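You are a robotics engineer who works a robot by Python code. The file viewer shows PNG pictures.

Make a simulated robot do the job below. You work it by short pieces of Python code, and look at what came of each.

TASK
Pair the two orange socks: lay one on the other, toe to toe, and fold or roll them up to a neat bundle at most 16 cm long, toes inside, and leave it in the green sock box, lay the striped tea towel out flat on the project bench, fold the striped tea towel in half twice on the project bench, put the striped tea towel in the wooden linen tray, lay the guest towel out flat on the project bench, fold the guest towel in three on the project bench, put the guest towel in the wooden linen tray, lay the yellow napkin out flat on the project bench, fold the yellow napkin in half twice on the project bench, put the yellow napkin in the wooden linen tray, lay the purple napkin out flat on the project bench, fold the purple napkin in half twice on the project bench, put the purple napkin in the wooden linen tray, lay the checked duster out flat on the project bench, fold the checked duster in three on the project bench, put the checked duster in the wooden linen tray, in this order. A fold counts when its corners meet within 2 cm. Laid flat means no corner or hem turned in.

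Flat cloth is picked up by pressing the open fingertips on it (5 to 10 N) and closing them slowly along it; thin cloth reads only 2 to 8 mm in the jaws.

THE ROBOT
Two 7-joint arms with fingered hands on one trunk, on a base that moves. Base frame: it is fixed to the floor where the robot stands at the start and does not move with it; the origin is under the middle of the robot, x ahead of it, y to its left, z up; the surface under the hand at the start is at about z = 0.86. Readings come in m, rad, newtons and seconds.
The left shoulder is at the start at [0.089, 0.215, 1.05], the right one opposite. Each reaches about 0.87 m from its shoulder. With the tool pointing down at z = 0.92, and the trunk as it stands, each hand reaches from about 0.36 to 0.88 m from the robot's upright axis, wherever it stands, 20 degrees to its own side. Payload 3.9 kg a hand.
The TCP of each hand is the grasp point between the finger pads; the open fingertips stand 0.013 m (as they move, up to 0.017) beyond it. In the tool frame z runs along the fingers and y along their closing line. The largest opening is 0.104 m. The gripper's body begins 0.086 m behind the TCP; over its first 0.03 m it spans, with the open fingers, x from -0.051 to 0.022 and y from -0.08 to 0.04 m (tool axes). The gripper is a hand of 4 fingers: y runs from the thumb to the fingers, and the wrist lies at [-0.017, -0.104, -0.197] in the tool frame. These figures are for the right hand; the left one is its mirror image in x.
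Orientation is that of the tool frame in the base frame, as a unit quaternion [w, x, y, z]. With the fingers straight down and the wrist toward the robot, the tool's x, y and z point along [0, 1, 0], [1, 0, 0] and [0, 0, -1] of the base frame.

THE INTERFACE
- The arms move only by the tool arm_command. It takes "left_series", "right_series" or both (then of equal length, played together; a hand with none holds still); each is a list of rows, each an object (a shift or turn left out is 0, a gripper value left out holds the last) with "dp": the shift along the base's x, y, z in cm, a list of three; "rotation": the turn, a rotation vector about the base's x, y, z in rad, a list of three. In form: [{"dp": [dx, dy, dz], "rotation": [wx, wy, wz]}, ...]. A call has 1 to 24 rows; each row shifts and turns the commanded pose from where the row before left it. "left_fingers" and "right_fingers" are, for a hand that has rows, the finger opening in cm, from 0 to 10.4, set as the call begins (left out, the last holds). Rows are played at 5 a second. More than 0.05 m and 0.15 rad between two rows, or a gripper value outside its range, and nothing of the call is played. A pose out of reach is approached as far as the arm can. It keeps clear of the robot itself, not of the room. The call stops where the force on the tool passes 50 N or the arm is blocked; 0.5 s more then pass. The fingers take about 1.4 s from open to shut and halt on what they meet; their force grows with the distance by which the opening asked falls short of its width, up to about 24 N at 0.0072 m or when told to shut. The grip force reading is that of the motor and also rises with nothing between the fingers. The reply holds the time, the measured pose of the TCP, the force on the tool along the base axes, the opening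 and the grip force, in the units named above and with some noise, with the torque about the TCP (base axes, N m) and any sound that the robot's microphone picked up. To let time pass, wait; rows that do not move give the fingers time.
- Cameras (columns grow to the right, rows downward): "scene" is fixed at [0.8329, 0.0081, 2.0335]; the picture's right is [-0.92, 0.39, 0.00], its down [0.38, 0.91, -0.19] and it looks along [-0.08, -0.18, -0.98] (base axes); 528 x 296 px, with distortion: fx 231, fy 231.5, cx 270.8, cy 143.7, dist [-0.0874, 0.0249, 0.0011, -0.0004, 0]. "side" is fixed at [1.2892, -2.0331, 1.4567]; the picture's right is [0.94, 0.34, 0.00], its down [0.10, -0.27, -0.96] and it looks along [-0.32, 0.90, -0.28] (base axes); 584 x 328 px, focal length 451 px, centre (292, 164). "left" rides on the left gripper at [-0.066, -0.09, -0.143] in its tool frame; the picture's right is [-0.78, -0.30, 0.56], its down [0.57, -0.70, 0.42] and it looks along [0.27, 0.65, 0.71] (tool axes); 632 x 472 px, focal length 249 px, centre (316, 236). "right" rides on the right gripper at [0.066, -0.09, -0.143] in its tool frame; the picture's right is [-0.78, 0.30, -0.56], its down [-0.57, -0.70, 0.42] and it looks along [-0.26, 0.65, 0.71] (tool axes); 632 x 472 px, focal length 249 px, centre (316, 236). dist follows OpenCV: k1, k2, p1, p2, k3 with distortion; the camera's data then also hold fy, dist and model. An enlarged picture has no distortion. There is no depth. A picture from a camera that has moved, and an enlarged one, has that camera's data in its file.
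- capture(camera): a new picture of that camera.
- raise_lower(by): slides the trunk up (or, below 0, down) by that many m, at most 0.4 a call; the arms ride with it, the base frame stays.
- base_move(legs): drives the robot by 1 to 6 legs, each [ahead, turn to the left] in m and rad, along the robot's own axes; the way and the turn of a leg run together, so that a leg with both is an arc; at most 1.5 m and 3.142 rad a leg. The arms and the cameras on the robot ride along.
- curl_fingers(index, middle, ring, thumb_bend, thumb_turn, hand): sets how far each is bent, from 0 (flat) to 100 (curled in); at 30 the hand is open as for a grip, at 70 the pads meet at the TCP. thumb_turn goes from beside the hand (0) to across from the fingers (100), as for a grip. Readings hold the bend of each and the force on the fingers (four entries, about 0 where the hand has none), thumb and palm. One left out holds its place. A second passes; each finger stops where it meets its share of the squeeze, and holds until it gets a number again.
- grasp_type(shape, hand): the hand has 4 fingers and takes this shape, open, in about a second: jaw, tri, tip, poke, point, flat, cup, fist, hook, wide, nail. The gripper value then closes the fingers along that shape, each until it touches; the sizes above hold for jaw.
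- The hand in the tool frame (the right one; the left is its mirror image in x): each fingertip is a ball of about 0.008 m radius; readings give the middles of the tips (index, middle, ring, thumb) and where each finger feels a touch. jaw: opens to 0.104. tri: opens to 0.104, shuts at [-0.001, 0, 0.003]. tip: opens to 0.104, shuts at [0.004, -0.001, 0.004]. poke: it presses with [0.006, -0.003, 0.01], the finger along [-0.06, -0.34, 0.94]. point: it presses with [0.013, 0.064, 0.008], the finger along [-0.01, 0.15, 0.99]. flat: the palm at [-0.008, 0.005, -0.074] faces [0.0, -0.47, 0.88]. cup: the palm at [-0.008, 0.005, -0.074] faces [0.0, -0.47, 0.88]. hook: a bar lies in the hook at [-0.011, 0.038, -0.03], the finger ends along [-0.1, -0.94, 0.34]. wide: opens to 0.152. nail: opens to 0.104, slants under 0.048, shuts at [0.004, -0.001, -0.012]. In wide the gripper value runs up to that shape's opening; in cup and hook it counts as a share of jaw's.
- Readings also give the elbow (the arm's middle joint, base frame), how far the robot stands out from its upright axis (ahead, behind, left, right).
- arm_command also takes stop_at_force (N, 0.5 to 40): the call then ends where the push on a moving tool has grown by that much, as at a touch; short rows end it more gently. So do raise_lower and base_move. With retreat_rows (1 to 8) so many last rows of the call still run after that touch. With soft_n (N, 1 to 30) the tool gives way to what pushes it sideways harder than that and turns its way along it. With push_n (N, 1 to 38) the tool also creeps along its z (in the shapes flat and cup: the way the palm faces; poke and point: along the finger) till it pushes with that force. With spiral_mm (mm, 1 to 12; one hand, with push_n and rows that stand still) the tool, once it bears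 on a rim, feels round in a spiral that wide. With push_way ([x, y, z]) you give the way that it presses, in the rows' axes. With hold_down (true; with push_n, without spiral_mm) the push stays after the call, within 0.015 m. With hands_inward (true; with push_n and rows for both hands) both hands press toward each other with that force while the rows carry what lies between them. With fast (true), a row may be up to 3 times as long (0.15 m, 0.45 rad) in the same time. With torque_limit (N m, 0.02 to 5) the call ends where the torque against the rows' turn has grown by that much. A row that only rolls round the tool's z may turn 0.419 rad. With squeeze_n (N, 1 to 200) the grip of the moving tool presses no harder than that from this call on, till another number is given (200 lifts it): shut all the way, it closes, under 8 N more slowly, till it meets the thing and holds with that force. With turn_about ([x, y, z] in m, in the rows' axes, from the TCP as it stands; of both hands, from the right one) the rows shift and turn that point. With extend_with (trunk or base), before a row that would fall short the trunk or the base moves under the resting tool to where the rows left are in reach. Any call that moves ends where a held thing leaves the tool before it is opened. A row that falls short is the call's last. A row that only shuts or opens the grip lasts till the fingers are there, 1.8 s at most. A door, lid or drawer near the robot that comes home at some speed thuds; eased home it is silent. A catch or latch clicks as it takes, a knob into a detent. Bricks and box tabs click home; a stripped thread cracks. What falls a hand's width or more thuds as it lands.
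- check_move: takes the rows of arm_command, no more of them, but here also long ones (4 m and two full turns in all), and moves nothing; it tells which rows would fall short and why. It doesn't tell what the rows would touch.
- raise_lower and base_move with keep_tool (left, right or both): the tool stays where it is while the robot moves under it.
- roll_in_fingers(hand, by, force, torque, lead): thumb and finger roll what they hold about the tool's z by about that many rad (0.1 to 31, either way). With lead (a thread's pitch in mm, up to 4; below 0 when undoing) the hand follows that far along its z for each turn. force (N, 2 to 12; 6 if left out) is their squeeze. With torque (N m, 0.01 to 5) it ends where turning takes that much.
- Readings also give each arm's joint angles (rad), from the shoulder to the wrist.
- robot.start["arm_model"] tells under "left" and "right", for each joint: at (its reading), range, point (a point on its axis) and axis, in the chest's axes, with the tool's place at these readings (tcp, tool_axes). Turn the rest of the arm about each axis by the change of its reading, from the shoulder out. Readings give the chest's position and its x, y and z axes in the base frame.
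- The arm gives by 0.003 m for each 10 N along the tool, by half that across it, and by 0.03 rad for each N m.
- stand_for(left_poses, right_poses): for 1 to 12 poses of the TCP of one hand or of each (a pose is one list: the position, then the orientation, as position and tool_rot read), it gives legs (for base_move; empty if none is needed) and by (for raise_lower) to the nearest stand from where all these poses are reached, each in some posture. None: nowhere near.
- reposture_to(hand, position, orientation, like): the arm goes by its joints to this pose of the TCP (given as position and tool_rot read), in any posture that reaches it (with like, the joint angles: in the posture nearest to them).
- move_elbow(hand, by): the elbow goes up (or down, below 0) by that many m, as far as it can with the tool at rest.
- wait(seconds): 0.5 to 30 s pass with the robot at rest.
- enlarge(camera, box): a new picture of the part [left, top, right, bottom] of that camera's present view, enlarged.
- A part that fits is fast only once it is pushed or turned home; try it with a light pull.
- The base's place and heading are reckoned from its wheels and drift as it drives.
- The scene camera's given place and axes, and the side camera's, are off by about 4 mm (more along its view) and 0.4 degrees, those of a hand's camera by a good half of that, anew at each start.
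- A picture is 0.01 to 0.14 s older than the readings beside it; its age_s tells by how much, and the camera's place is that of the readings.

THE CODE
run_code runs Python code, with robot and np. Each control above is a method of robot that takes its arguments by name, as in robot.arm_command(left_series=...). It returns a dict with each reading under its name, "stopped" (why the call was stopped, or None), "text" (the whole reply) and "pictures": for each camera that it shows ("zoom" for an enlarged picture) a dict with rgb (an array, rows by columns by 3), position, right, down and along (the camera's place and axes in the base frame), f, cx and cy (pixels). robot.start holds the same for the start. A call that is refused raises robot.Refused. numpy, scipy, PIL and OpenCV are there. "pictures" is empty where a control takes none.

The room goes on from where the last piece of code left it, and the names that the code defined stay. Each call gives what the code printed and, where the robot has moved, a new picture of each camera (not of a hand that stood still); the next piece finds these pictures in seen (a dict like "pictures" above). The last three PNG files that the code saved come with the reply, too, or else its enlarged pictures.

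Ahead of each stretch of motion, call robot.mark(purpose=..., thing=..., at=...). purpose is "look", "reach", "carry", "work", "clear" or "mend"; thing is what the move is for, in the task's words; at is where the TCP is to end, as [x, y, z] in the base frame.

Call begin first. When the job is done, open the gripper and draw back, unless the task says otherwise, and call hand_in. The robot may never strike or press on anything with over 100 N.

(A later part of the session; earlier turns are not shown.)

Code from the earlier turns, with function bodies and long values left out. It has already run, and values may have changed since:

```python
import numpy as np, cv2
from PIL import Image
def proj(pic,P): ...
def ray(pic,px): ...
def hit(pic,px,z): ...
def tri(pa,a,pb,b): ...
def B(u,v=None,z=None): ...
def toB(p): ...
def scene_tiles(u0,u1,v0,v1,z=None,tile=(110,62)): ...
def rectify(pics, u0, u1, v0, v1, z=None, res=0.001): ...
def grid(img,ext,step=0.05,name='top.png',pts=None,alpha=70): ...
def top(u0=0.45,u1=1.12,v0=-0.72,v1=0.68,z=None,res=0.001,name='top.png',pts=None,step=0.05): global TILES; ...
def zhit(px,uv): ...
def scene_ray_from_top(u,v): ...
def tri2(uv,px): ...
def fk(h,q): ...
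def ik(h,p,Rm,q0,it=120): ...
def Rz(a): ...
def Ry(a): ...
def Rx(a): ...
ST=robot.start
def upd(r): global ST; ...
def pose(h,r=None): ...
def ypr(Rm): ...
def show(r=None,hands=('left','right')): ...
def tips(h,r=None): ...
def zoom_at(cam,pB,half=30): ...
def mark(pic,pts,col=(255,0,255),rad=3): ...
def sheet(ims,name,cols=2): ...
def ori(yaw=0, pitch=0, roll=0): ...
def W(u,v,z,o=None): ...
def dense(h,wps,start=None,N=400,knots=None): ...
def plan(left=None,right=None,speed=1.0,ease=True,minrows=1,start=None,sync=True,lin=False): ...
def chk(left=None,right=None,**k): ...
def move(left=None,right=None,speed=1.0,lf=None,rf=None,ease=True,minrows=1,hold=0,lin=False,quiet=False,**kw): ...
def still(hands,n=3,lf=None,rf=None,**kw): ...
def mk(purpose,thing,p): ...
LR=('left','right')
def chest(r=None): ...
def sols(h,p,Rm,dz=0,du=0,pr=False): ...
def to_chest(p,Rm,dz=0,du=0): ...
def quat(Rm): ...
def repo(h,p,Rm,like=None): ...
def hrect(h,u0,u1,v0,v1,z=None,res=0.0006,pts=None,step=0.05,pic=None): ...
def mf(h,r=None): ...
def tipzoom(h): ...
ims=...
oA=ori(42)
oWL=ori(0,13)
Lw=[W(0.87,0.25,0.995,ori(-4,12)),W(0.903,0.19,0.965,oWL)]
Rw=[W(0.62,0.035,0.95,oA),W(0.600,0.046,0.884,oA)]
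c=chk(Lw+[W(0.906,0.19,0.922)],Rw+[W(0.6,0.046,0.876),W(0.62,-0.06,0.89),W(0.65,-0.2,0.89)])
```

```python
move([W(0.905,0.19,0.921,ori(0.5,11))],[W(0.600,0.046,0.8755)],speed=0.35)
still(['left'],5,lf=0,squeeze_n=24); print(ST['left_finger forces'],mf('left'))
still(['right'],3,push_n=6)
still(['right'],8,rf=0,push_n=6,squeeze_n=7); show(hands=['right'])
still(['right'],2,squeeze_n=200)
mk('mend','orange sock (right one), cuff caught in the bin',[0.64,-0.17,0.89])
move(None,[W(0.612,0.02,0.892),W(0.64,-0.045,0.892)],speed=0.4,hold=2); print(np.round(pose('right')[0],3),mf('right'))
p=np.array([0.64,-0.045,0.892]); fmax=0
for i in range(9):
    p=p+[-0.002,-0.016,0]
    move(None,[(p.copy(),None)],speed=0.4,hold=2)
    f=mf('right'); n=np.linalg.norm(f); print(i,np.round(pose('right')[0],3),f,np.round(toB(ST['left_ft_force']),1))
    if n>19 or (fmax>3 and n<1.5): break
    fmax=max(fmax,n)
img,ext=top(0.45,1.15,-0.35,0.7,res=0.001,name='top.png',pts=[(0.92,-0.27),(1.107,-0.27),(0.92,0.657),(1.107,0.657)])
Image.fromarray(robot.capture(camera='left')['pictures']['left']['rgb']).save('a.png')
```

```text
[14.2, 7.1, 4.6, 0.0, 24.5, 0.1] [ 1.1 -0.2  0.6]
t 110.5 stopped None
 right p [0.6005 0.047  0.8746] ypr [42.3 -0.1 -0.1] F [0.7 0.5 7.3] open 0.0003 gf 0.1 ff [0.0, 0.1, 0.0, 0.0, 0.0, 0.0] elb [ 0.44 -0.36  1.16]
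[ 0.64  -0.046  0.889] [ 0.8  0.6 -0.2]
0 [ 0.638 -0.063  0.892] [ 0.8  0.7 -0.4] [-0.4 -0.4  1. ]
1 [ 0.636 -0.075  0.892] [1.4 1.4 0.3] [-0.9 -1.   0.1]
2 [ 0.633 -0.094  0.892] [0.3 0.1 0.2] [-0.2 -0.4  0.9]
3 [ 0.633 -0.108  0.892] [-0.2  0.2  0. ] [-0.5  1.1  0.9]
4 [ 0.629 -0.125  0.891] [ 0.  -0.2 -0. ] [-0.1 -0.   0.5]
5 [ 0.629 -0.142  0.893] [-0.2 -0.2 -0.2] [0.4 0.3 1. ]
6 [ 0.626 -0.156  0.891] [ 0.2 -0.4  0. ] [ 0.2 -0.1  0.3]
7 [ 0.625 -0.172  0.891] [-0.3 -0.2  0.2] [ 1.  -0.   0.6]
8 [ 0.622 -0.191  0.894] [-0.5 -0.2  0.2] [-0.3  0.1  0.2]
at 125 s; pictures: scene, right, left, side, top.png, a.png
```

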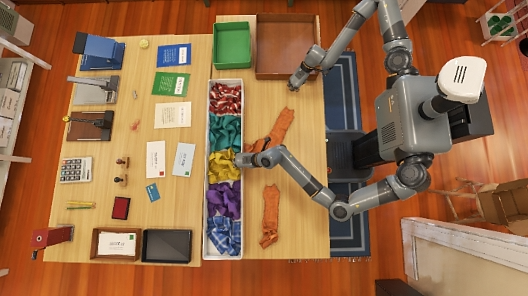

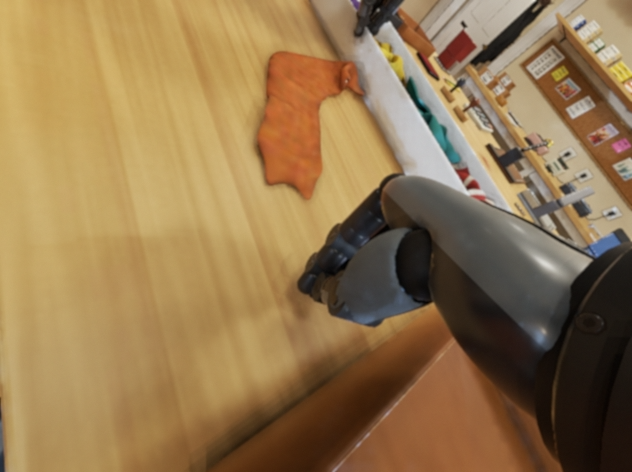

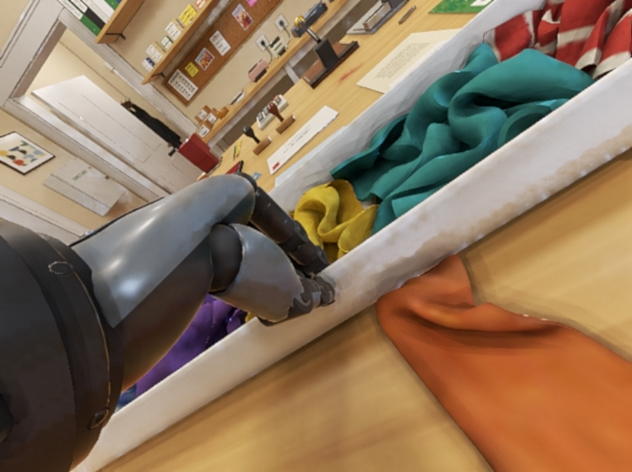

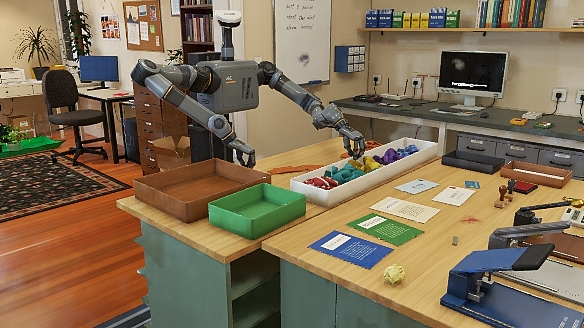

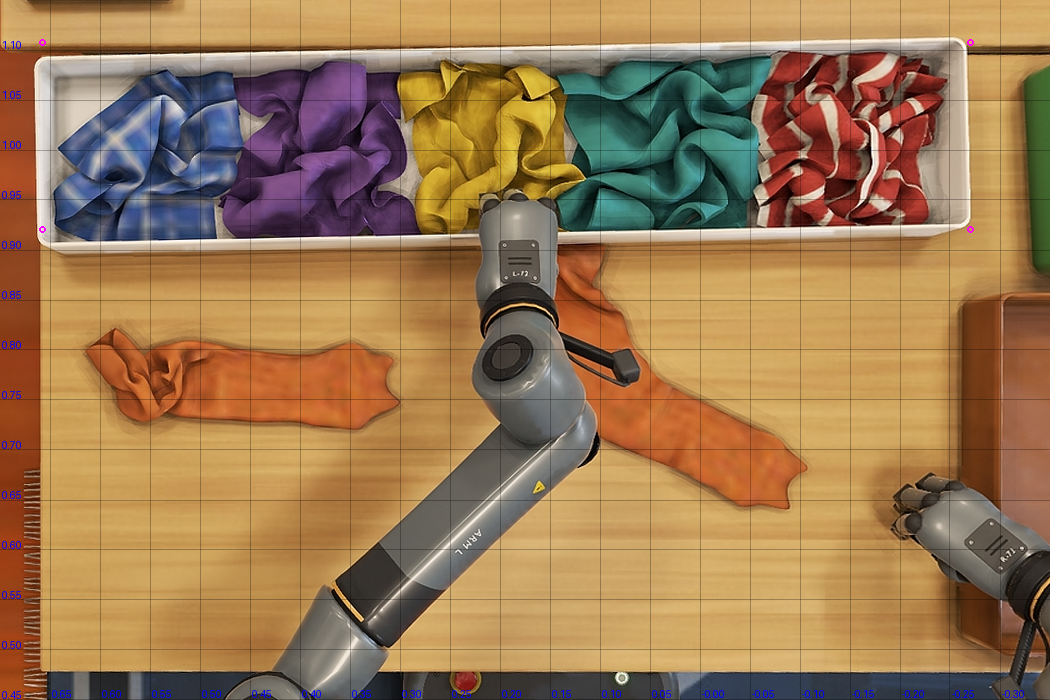

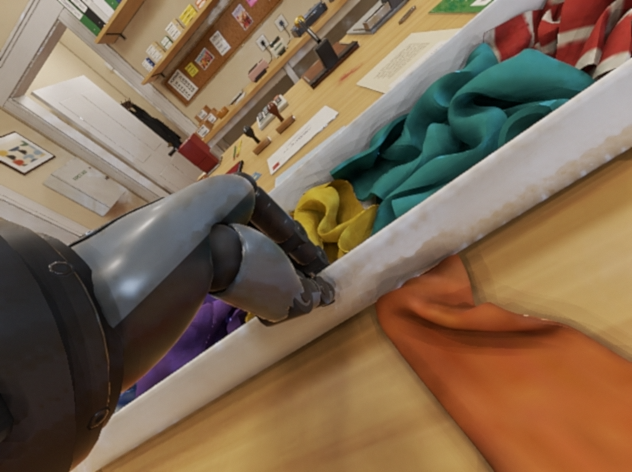

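```python
show()
oA=ori(-20)
Rw=[W(0.65,-0.12,0.93,ori(15)),W(0.692,-0.025,0.91,oA),W(0.695,-0.018,0.8765,oA)]
c=chk(None,Rw+[W(0.69,-0.03,0.892),W(0.64,-0.14,0.892,ori(-10))])
if 'every row is in reach' in c['text']:
    mk('mend','orange sock (right one), foot',Rw[-1][0])
    move(None,Rw,speed=0.6,rf=5.8,hold=1); show(hands=['right'])
    still(['right'],3,push_n=7)
    still(['right'],11,rf=0,push_n=7,squeeze_n=7); show(hands=['right'])
    still(['right'],3,rf=0,squeeze_n=24); show(hands=['right']); print(ST['right_fingertips'])
    Image.fromarray(tipzoom('right')['rgb']).save('a.png')
```

```text
t 121.8 stopped None
 left  p [0.9043 0.1898 0.9196] ypr [  0.4 -10.9  -0.2] F [-0.3  0.1  0.2] open 0.0001 gf 24.4 ff [11.5, 6.9, 5.8, 0.1, 24.0, 0.0] elb [0.47 0.41 1.07]
 right p [ 0.6215 -0.1908  0.8937] ypr [42.1  0.2 -0.1] F [-0.  -0.4 -0.8] open 0.0003 gf 24.1 ff [0.0, 0.1, 0.1, 0.0, 0.0, 0.0] elb [ 0.31 -0.43  1.28]
13 rows: every row is in reach
right fingertips at the last pose, as now bent (base frame): [[0.538, -0.37, 0.89], [0.534, -0.388, 0.887], [0.522, -0.403, 0.892], [0.535, -0.379, 0.892]]
t 130.3 stopped None
 right p [ 0.6958 -0.0182  0.8746] ypr [-19.9   0.2   0.1] F [ 0.4 -0.8  0.4] open 0.0589 gf 0.1 ff [0.1, 0.1, 0.0, 0.0, 0.0, 0.0] elb [ 0.48 -0.32  1.15]
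t 134.1 stopped None
 right p [ 0.6937 -0.0164  0.8739] ypr [-19.9   0.5   0.3] F [-2.5  1.5  6.5] open 0.0 gf 0.1 ff [0.0, 0.0, 0.0, 0.0, 6.6, 0.1] elb [ 0.48 -0.32  1.15]
t 135.0 stopped None
 right p [ 0.6942 -0.0175  0.873 ] ypr [-19.9   0.3   0.5] F [-2.3  1.5  8.2] open 0.0 gf 24.3 ff [0.1, 0.1, 0.1, 0.1, 5.0, 0.1] elb [ 0.48 -0.32  1.15]
[[0.0069, 0.0015, 0.0039], [-0.0109, 0.0016, 0.0057], [-0.0288, -0.0002, 0.0002], [-0.0011, -0.0131, 0.0039]]
at 135 s; pictures: scene, right, side, a.png
```

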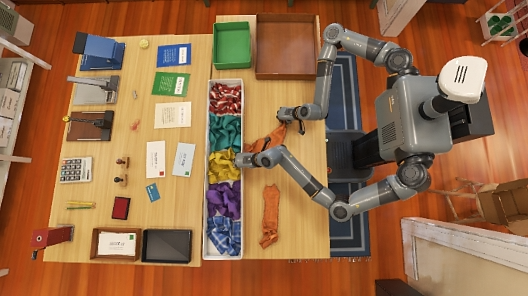

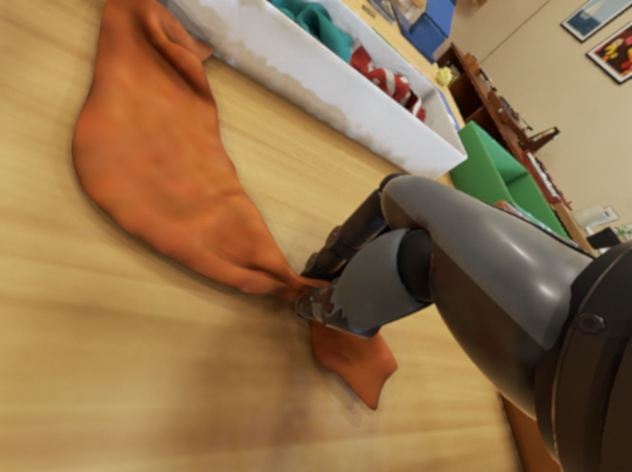

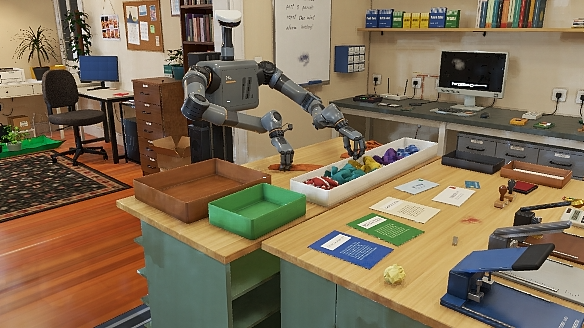

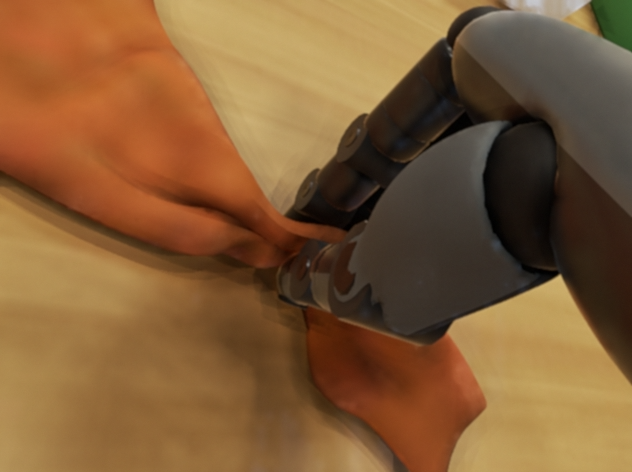

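```python
mk('mend','orange sock (right one), cuff caught in the bin',[0.64,-0.12,0.89])
p=np.array([0.692,-0.022,0.888]); fmax=0
move(None,[(p.copy(),None)],speed=0.4)
for i in range(10):
    p=p+[-0.006,-0.013,0]
    move(None,[(p.copy(),None)],speed=0.4,hold=2)
    f=mf('right'); n=np.linalg.norm(f); print(i,np.round(pose('right')[0],3),f,np.round(toB(ST['left_ft_force']),1))
    if n>19 or (fmax>1.6 and n<0.9) or (i>3 and n<0.9): break
    fmax=max(fmax,n)
img,ext=top(0.45,1.15,-0.35,0.7,res=0.001,name='top.png',pts=[(0.92,-0.27),(1.107,-0.27),(0.92,0.657),(1.107,0.657)])
Image.fromarray(robot.capture(camera='left')['pictures']['left']['rgb']).save('a.png')
```

```text
0 [ 0.685 -0.035  0.887] [ 0.1 -0.5  0. ] [-1.4 -0.5  0. ]
1 [ 0.679 -0.047  0.889] [-0.1  0.1 -0.1] [-0.2 -1.4 -0.7]
2 [ 0.675 -0.061  0.887] [0.7 0.1 0.1] [-0.3 -0.8  1. ]
3 [ 0.667 -0.075  0.889] [0.9 1.2 0.1] [-1.4 -0.4 -1.1]
4 [ 0.662 -0.088  0.889] [1.4 1.6 0.1] [-1.5 -0.8 -0.9]
5 [ 0.657 -0.098  0.885] [ 2.2  2.4 -0.3] [-2.7 -0.8 -0.1]
6 [ 0.651 -0.111  0.89 ] [ 3.9  4.2 -0.6] [-4.3 -1.3  0.5]
7 [ 0.645 -0.125  0.888] [ 5.6  5.7 -0.5] [-6.  -5.1  0. ]
8 [ 0.638 -0.139  0.889] [ 7.8  8.3 -0.7] [-7.5 -6.4  1.2]
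9 [ 0.633 -0.151  0.888] [ 9.9 11.3 -1. ] [ -9.4 -10.4   2.8]
at 145 s; pictures: scene, right, left, side, top.png, a.png
```

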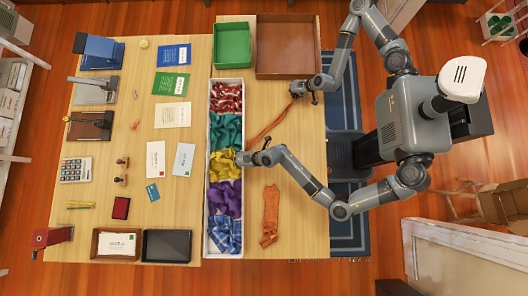

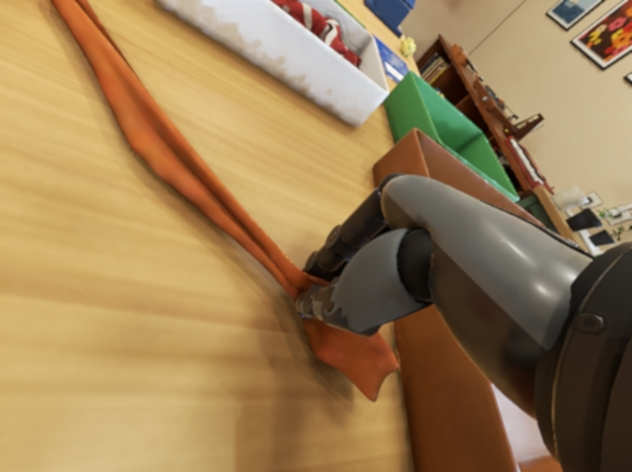

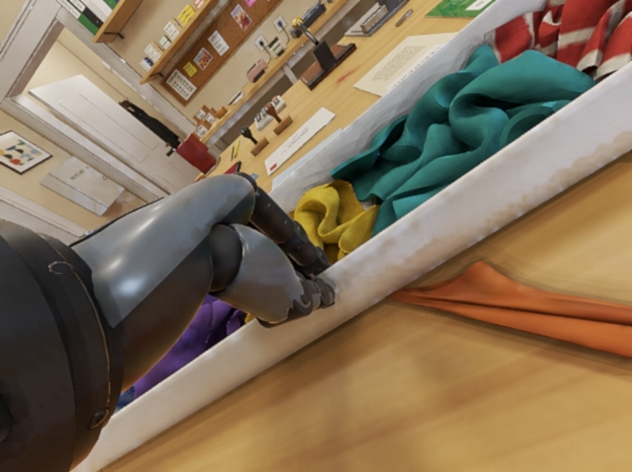

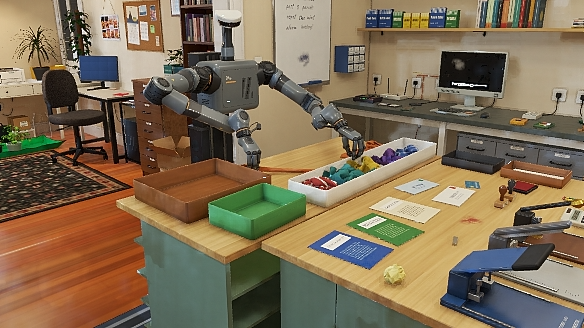

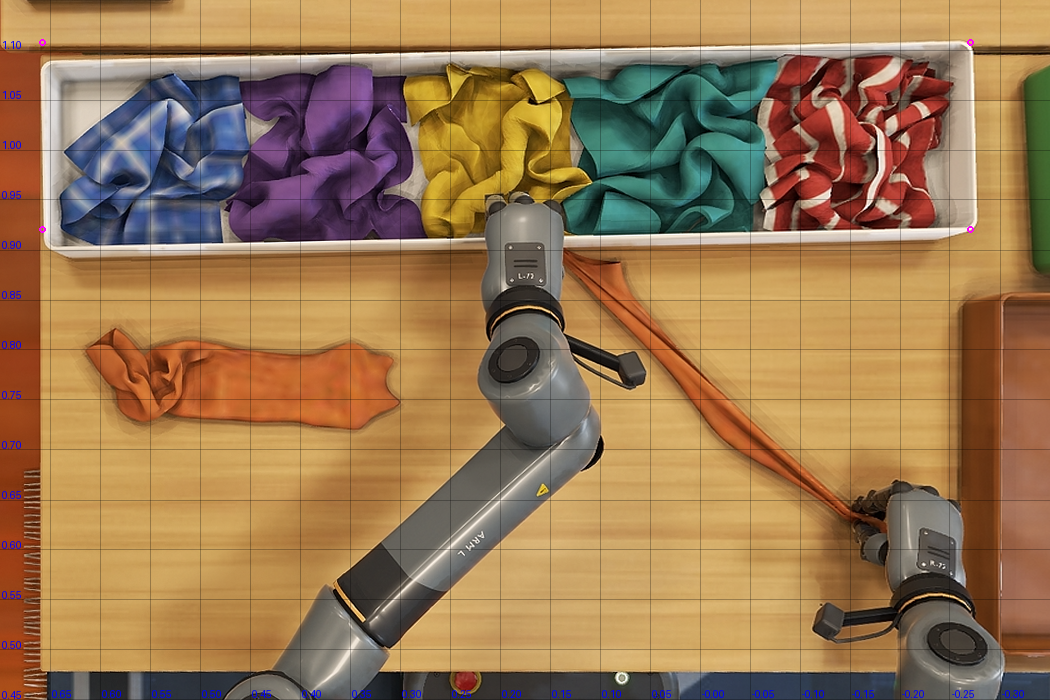

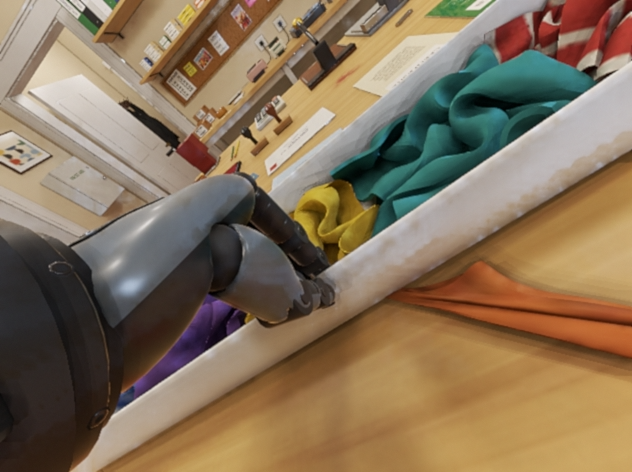

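```python
move([W(0.906,0.19,0.933)],None,speed=0.2,minrows=2,hold=3); f=np.round(toB(ST['right_ft_force']),1); print(mf('left'),f)
if np.linalg.norm(f)>3:
    for p in ([0.67,-0.18,0.885],[0.685,-0.197,0.885],[0.68,-0.207,0.885]):
        move(None,[(np.array(p),ori(-25))],speed=0.3,hold=3)
        f=mf('right'); n=np.linalg.norm(f); print(np.round(pose('right')[0],3),f,np.round(toB(ST['left_ft_force']),1))
        if n>21 or n<2: break
img,ext=top(0.45,1.15,-0.35,0.7,res=0.001,name='top.png',pts=[(0.92,-0.27),(1.107,-0.27),(0.92,0.657),(1.107,0.657)])
Image.fromarray(robot.enlarge(camera='left',box=[330,220,530,370])['pictures']['zoom']['rgb']).save('a.png')
```

```text
[-10.6 -13.3  -2.1] [10.7 11.4 -1. ]
[ 0.669 -0.178  0.886] [ 9.  12.2 -0.3] [ -9.5 -13.6  -2.5]
[ 0.686 -0.195  0.884] [ 9.7 15.1 -0.3] [ -9.2 -14.   -1.8]
[ 0.681 -0.204  0.885] [12.3 19.  -0.6] [-12.3 -16.8  -1.7]
at 150 s; pictures: scene, right, left, side, top.png, a.png
```

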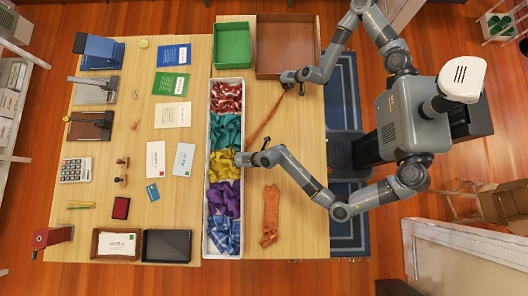

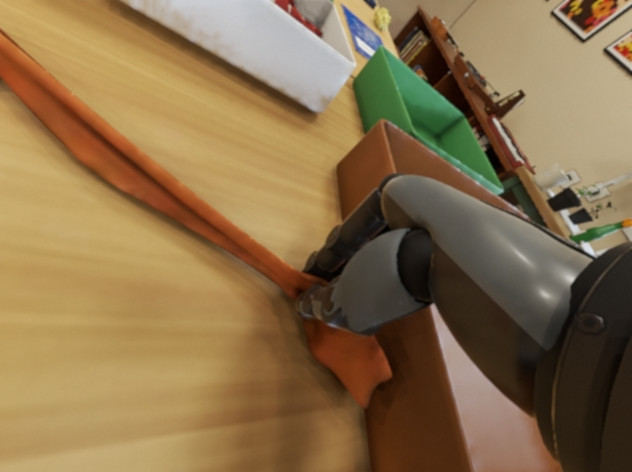

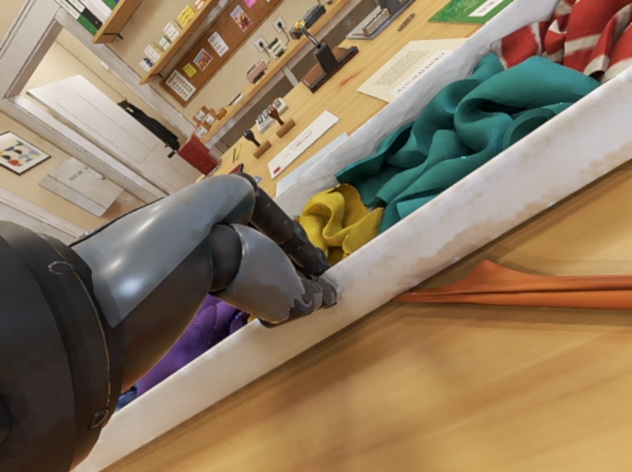

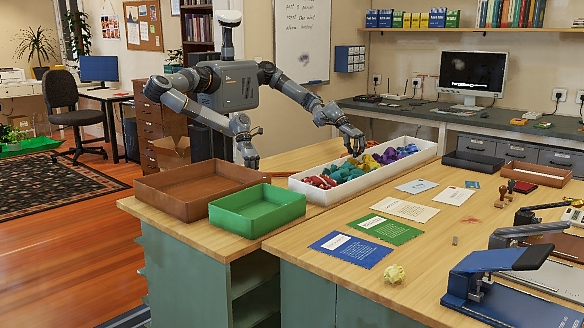

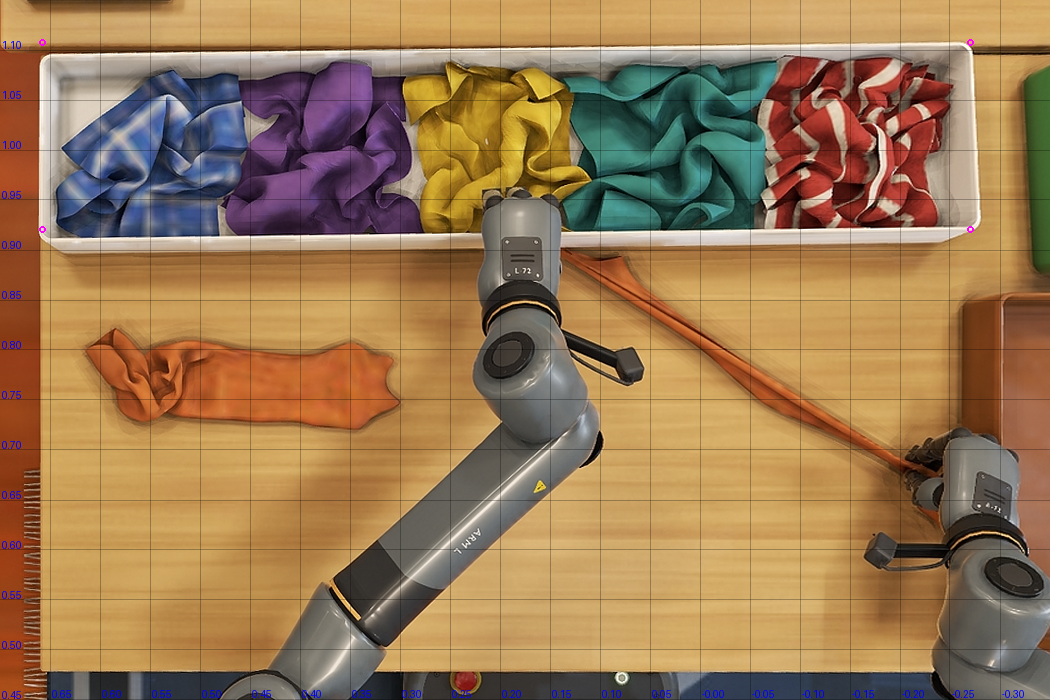

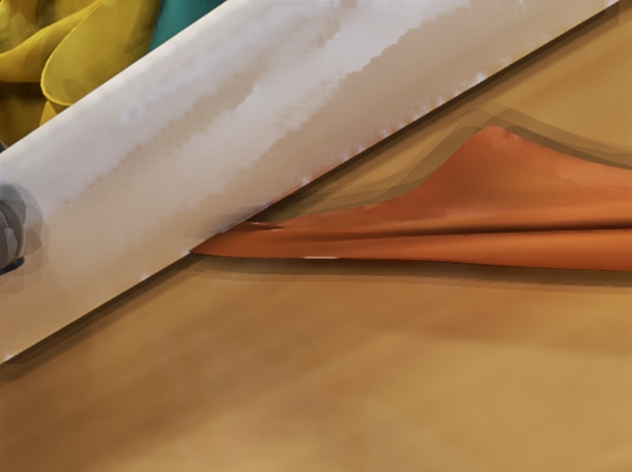

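```python
mk('mend','orange sock (right one), cuff caught in the bin',[0.81,-0.17,0.884])
move([W(0.906,0.215,0.938)],[W(0.73,-0.18,0.885),W(0.81,-0.17,0.883,ori(-12))],speed=0.4,hold=2); print(np.round(pose('right')[0],3),mf('right'),mf('left'))
v=0.215; fmax=0
for dv in (0.03,0.02,0.015,0.012,0.012,0.012,0.012,0.012):
    v+=dv
    move([W(0.906,v,0.938)],None,speed=0.3,hold=2)
    f=np.round(toB(ST['right_ft_force']),1); n=np.linalg.norm(f); print(np.round(pose('left')[0],3),f,mf('left'))
    if n>34 or n<fmax-4: break
    fmax=max(fmax,n)
img,ext=top(0.45,1.15,-0.35,0.8,res=0.001,name='top.png',pts=[(0.92,-0.27),(1.107,-0.27),(0.92,0.657),(1.107,0.657)])
Image.fromarray(robot.capture(camera='right')['pictures']['right']['rgb']).save('a.png')
```

```text
SHORT left 0.0089 []
SHORT right 0.0096 []
[ 0.806 -0.179  0.881] [ 1.9  5.2 -0.1] [-2.  -5.7 -5.6]
[0.904 0.24  0.937] [3.4 9.3 0. ] [-3.1 -9.6 -5.4]
[0.906 0.262 0.939] [ 3.4 16.1 -0.7] [ -3.4 -16.1  -5.1]
[0.907 0.276 0.938] [ 5.2 21.  -0.7] [ -4.9 -21.9  -4.3]
[0.904 0.29  0.938] [ 5.3 23.9  0.9] [ -5.2 -25.5  -4.4]
[0.907 0.305 0.938] [ 4.8 22.6  0. ] [ -6.3 -23.8  -4.4]
[0.907 0.316 0.938] [ 5.4 23.  -0.4] [ -5.8 -24.1  -4.2]
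[0.907 0.328 0.938] [ 5.6 22.5  0.2] [ -5.4 -24.3  -4. ]
[0.904 0.339 0.938] [ 5.7 24.1  0. ] [ -5.9 -24.3  -4.7]
at 160 s; pictures: scene, right, left, side, top.png, a.png
```

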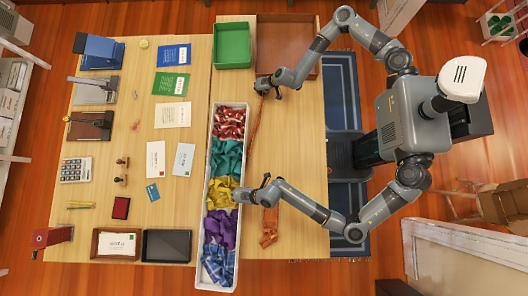

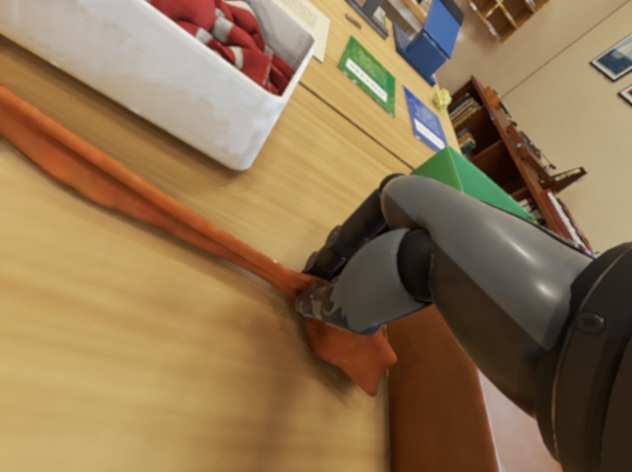

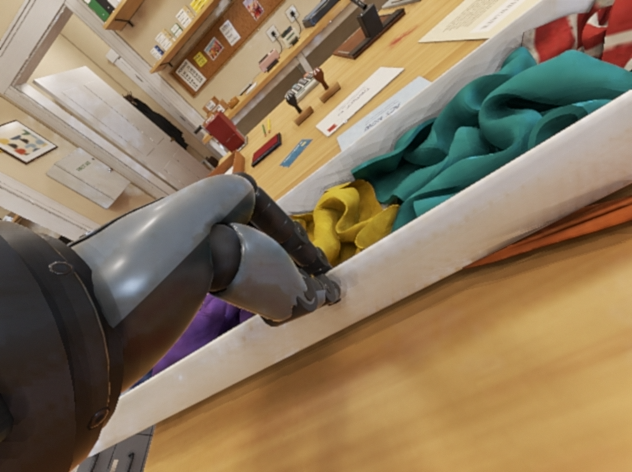

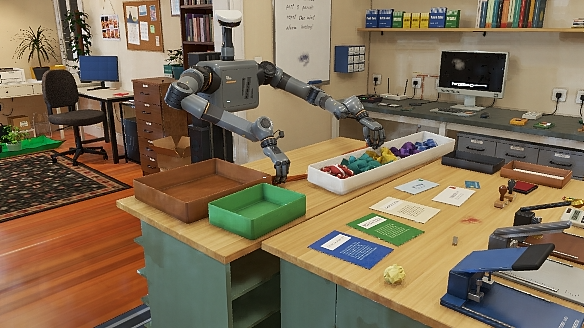

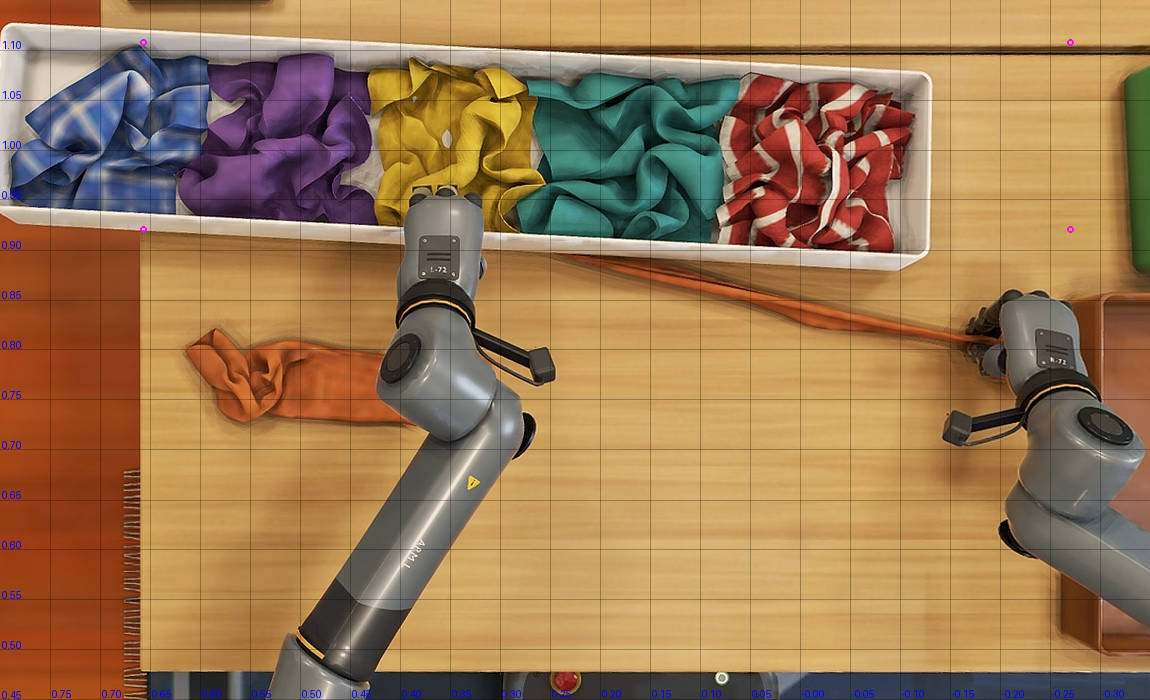

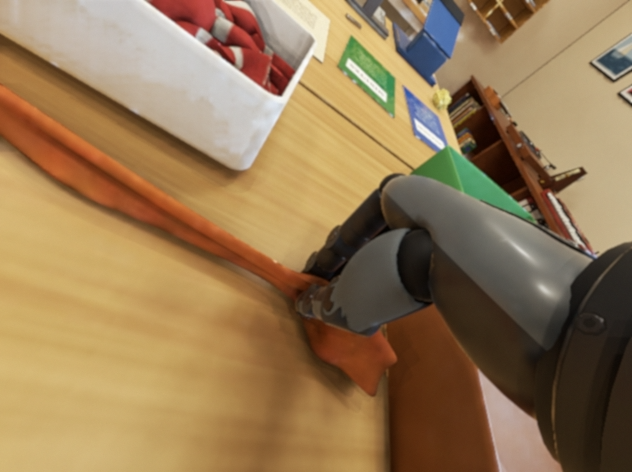

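```python
ims=[Image.fromarray(robot.enlarge(camera='left',box=[430,210,570,310])['pictures']['zoom']['rgb']),Image.fromarray(zoom_at('side',[0.98,0.25,0.9],half=90)['rgb']),
     Image.fromarray(zoom_at('side',[0.91,0.22,0.9],half=25)['rgb']),Image.fromarray(zoom_at('scene',[0.9,0.2,0.88],half=24)['rgb'])]
zz=zoom_at('side',[0.98,0.25,0.9],half=90)
ims[1]=mark(zz,[(0.89,-0.09,0.86),(1.06,-0.10,0.86),(1.06,-0.10,0.932),(1.11,0.77,0.86),(1.11,0.77,0.932)])
sheet(ims,'a.png')
```

```text
at 160 s; pictures: a.png
```

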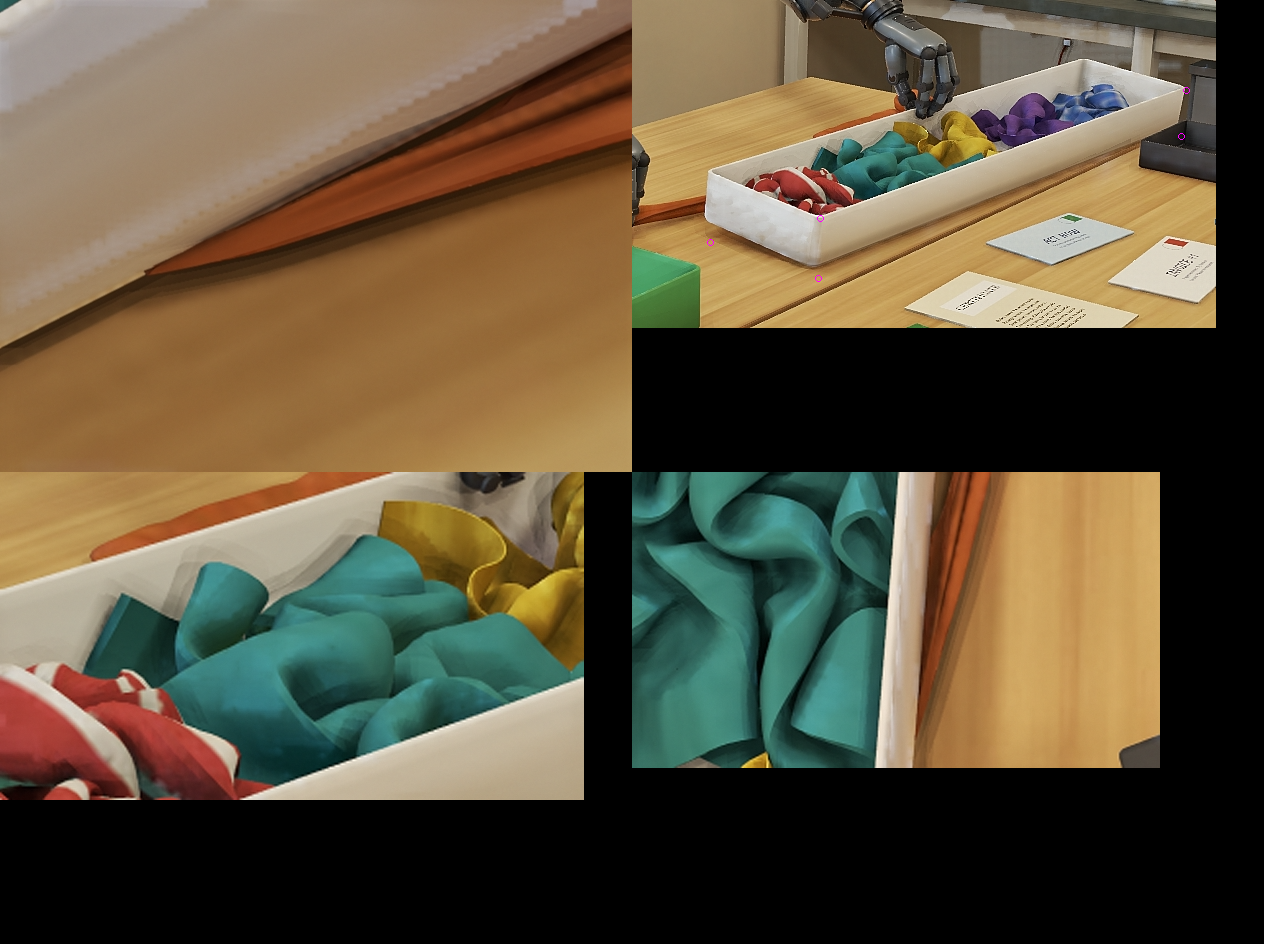

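```python
v=0.34
for dv,z in ((0.0,0.962),(0.011,0.965),(0.011,0.965),(0.011,0.965),(0.011,0.965)):
    v+=dv
    move([W(0.906,v,z)],None,speed=0.25,hold=2)
    f=np.round(toB(ST['right_ft_force']),1); n=np.linalg.norm(f); print(np.round(pose('left')[0],3),f,mf('left'))
    if n>34 or n<12: break
img,ext=top(0.45,1.15,-0.35,0.85,res=0.001,name='top.png',pts=[(0.92,-0.27),(1.107,-0.27),(0.92,0.657),(1.107,0.657)])
ims=[Image.fromarray(robot.enlarge(camera='left',box=[430,170,630,330])['pictures']['zoom']['rgb']),Image.fromarray(robot.capture(camera='right')['pictures']['right']['rgb'])]
sheet(ims,'a.png')
```

```text
[0.908 0.343 0.96 ] [ 5.7 23.   1.2] [ -4.1 -22.9  -7.8]
[0.905 0.351 0.964] [ 4.3 21.8  2.2] [ -4.5 -23.3  -7.8]
[0.904 0.361 0.966] [ 4.2 22.7  1.1] [ -4.3 -23.7  -7.9]
[0.907 0.373 0.965] [ 4.2 22.6  1.6] [ -4.3 -23.3  -7.4]
[0.906 0.384 0.964] [ 4.  22.7  2. ] [ -4.5 -23.2  -7.1]
at 165 s; pictures: scene, left, side, top.png, a.png
```

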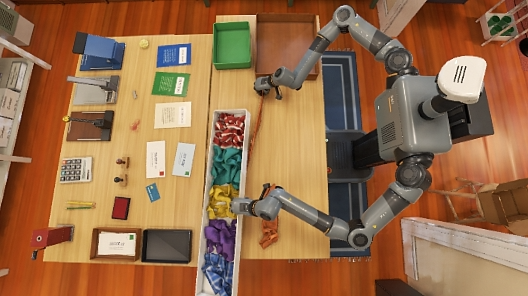

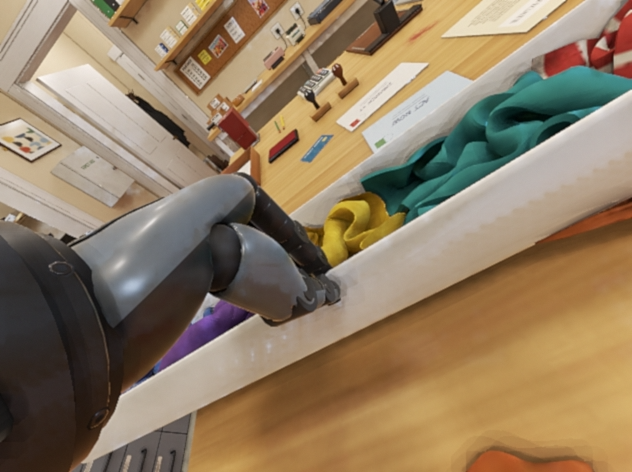

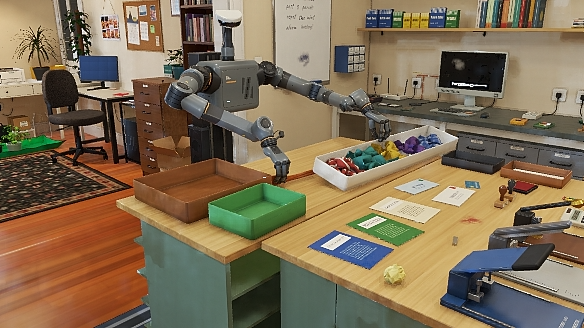

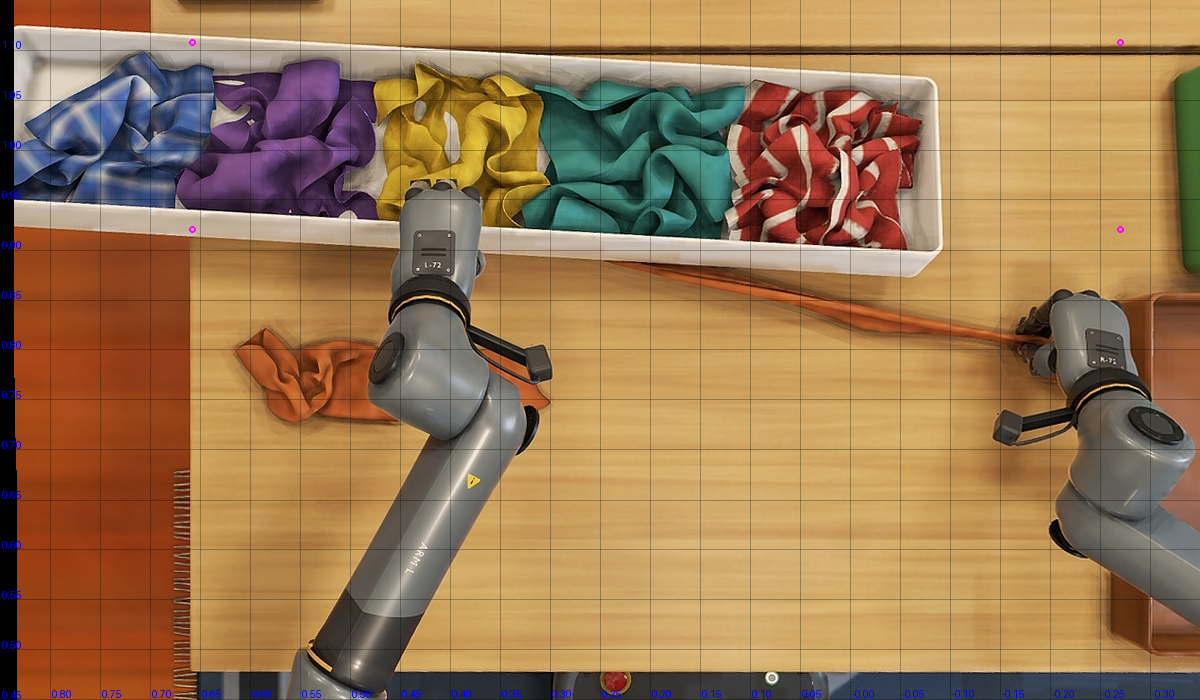

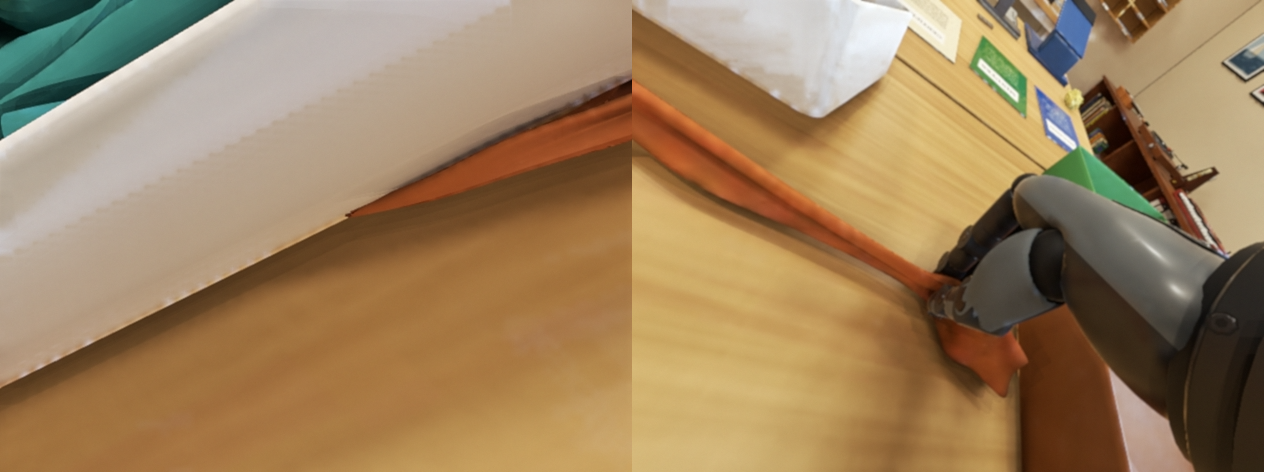

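```python
mk('mend','white bin, back to its place',[0.906,0.195,0.92])
move([W(0.906,0.31,0.945),W(0.906,0.24,0.932),W(0.906,0.197,0.928),W(0.906,0.197,0.918)],[W(0.805,-0.17,0.89),W(0.77,-0.165,0.96),W(0.735,-0.165,1.02),W(0.735,-0.165,1.025,ori(0,10))],speed=0.3,hold=2); show(); print(mf('left'),mf('right'))
img,ext=top(0.45,1.15,-0.35,0.75,res=0.001,name='top.png',pts=[(0.92,-0.27),(1.107,-0.27),(0.92,0.657),(1.107,0.657)])
ims=[Image.fromarray(robot.enlarge(camera='left',box=[430,130,630,310])['pictures']['zoom']['rgb']),Image.fromarray(zoom_at('side',[0.91,0.06,0.9],half=25)['rgb'])]
sheet(ims,'a.png')
```

```text
SHORT left 0.014 []
SHORT right 0.0134 []
t 171.4 stopped None
 left  p [0.9079 0.2095 0.924 ] ypr [  0.5 -10.9  -0. ] F [-2.4 -1.3 -3.5] open 0.0001 gf 24.5 ff [16.1, 5.3, 0.7, 0.0, 24.6, 0.1] elb [0.48 0.41 1.08]
 right p [ 0.732  -0.1776  1.0217] ypr [-1.  -9.7 -1. ] F [ 1.6 -0.5 -0.6] open 0.0 gf 24.1 ff [0.1, 0.0, 0.0, 0.0, 0.0, 0.1] elb [ 0.35 -0.42  1.28]
[-2.6 -1.  -3.1] [ 1.   1.4 -0.5]
at 171 s; pictures: scene, right, left, side, top.png, a.png
```

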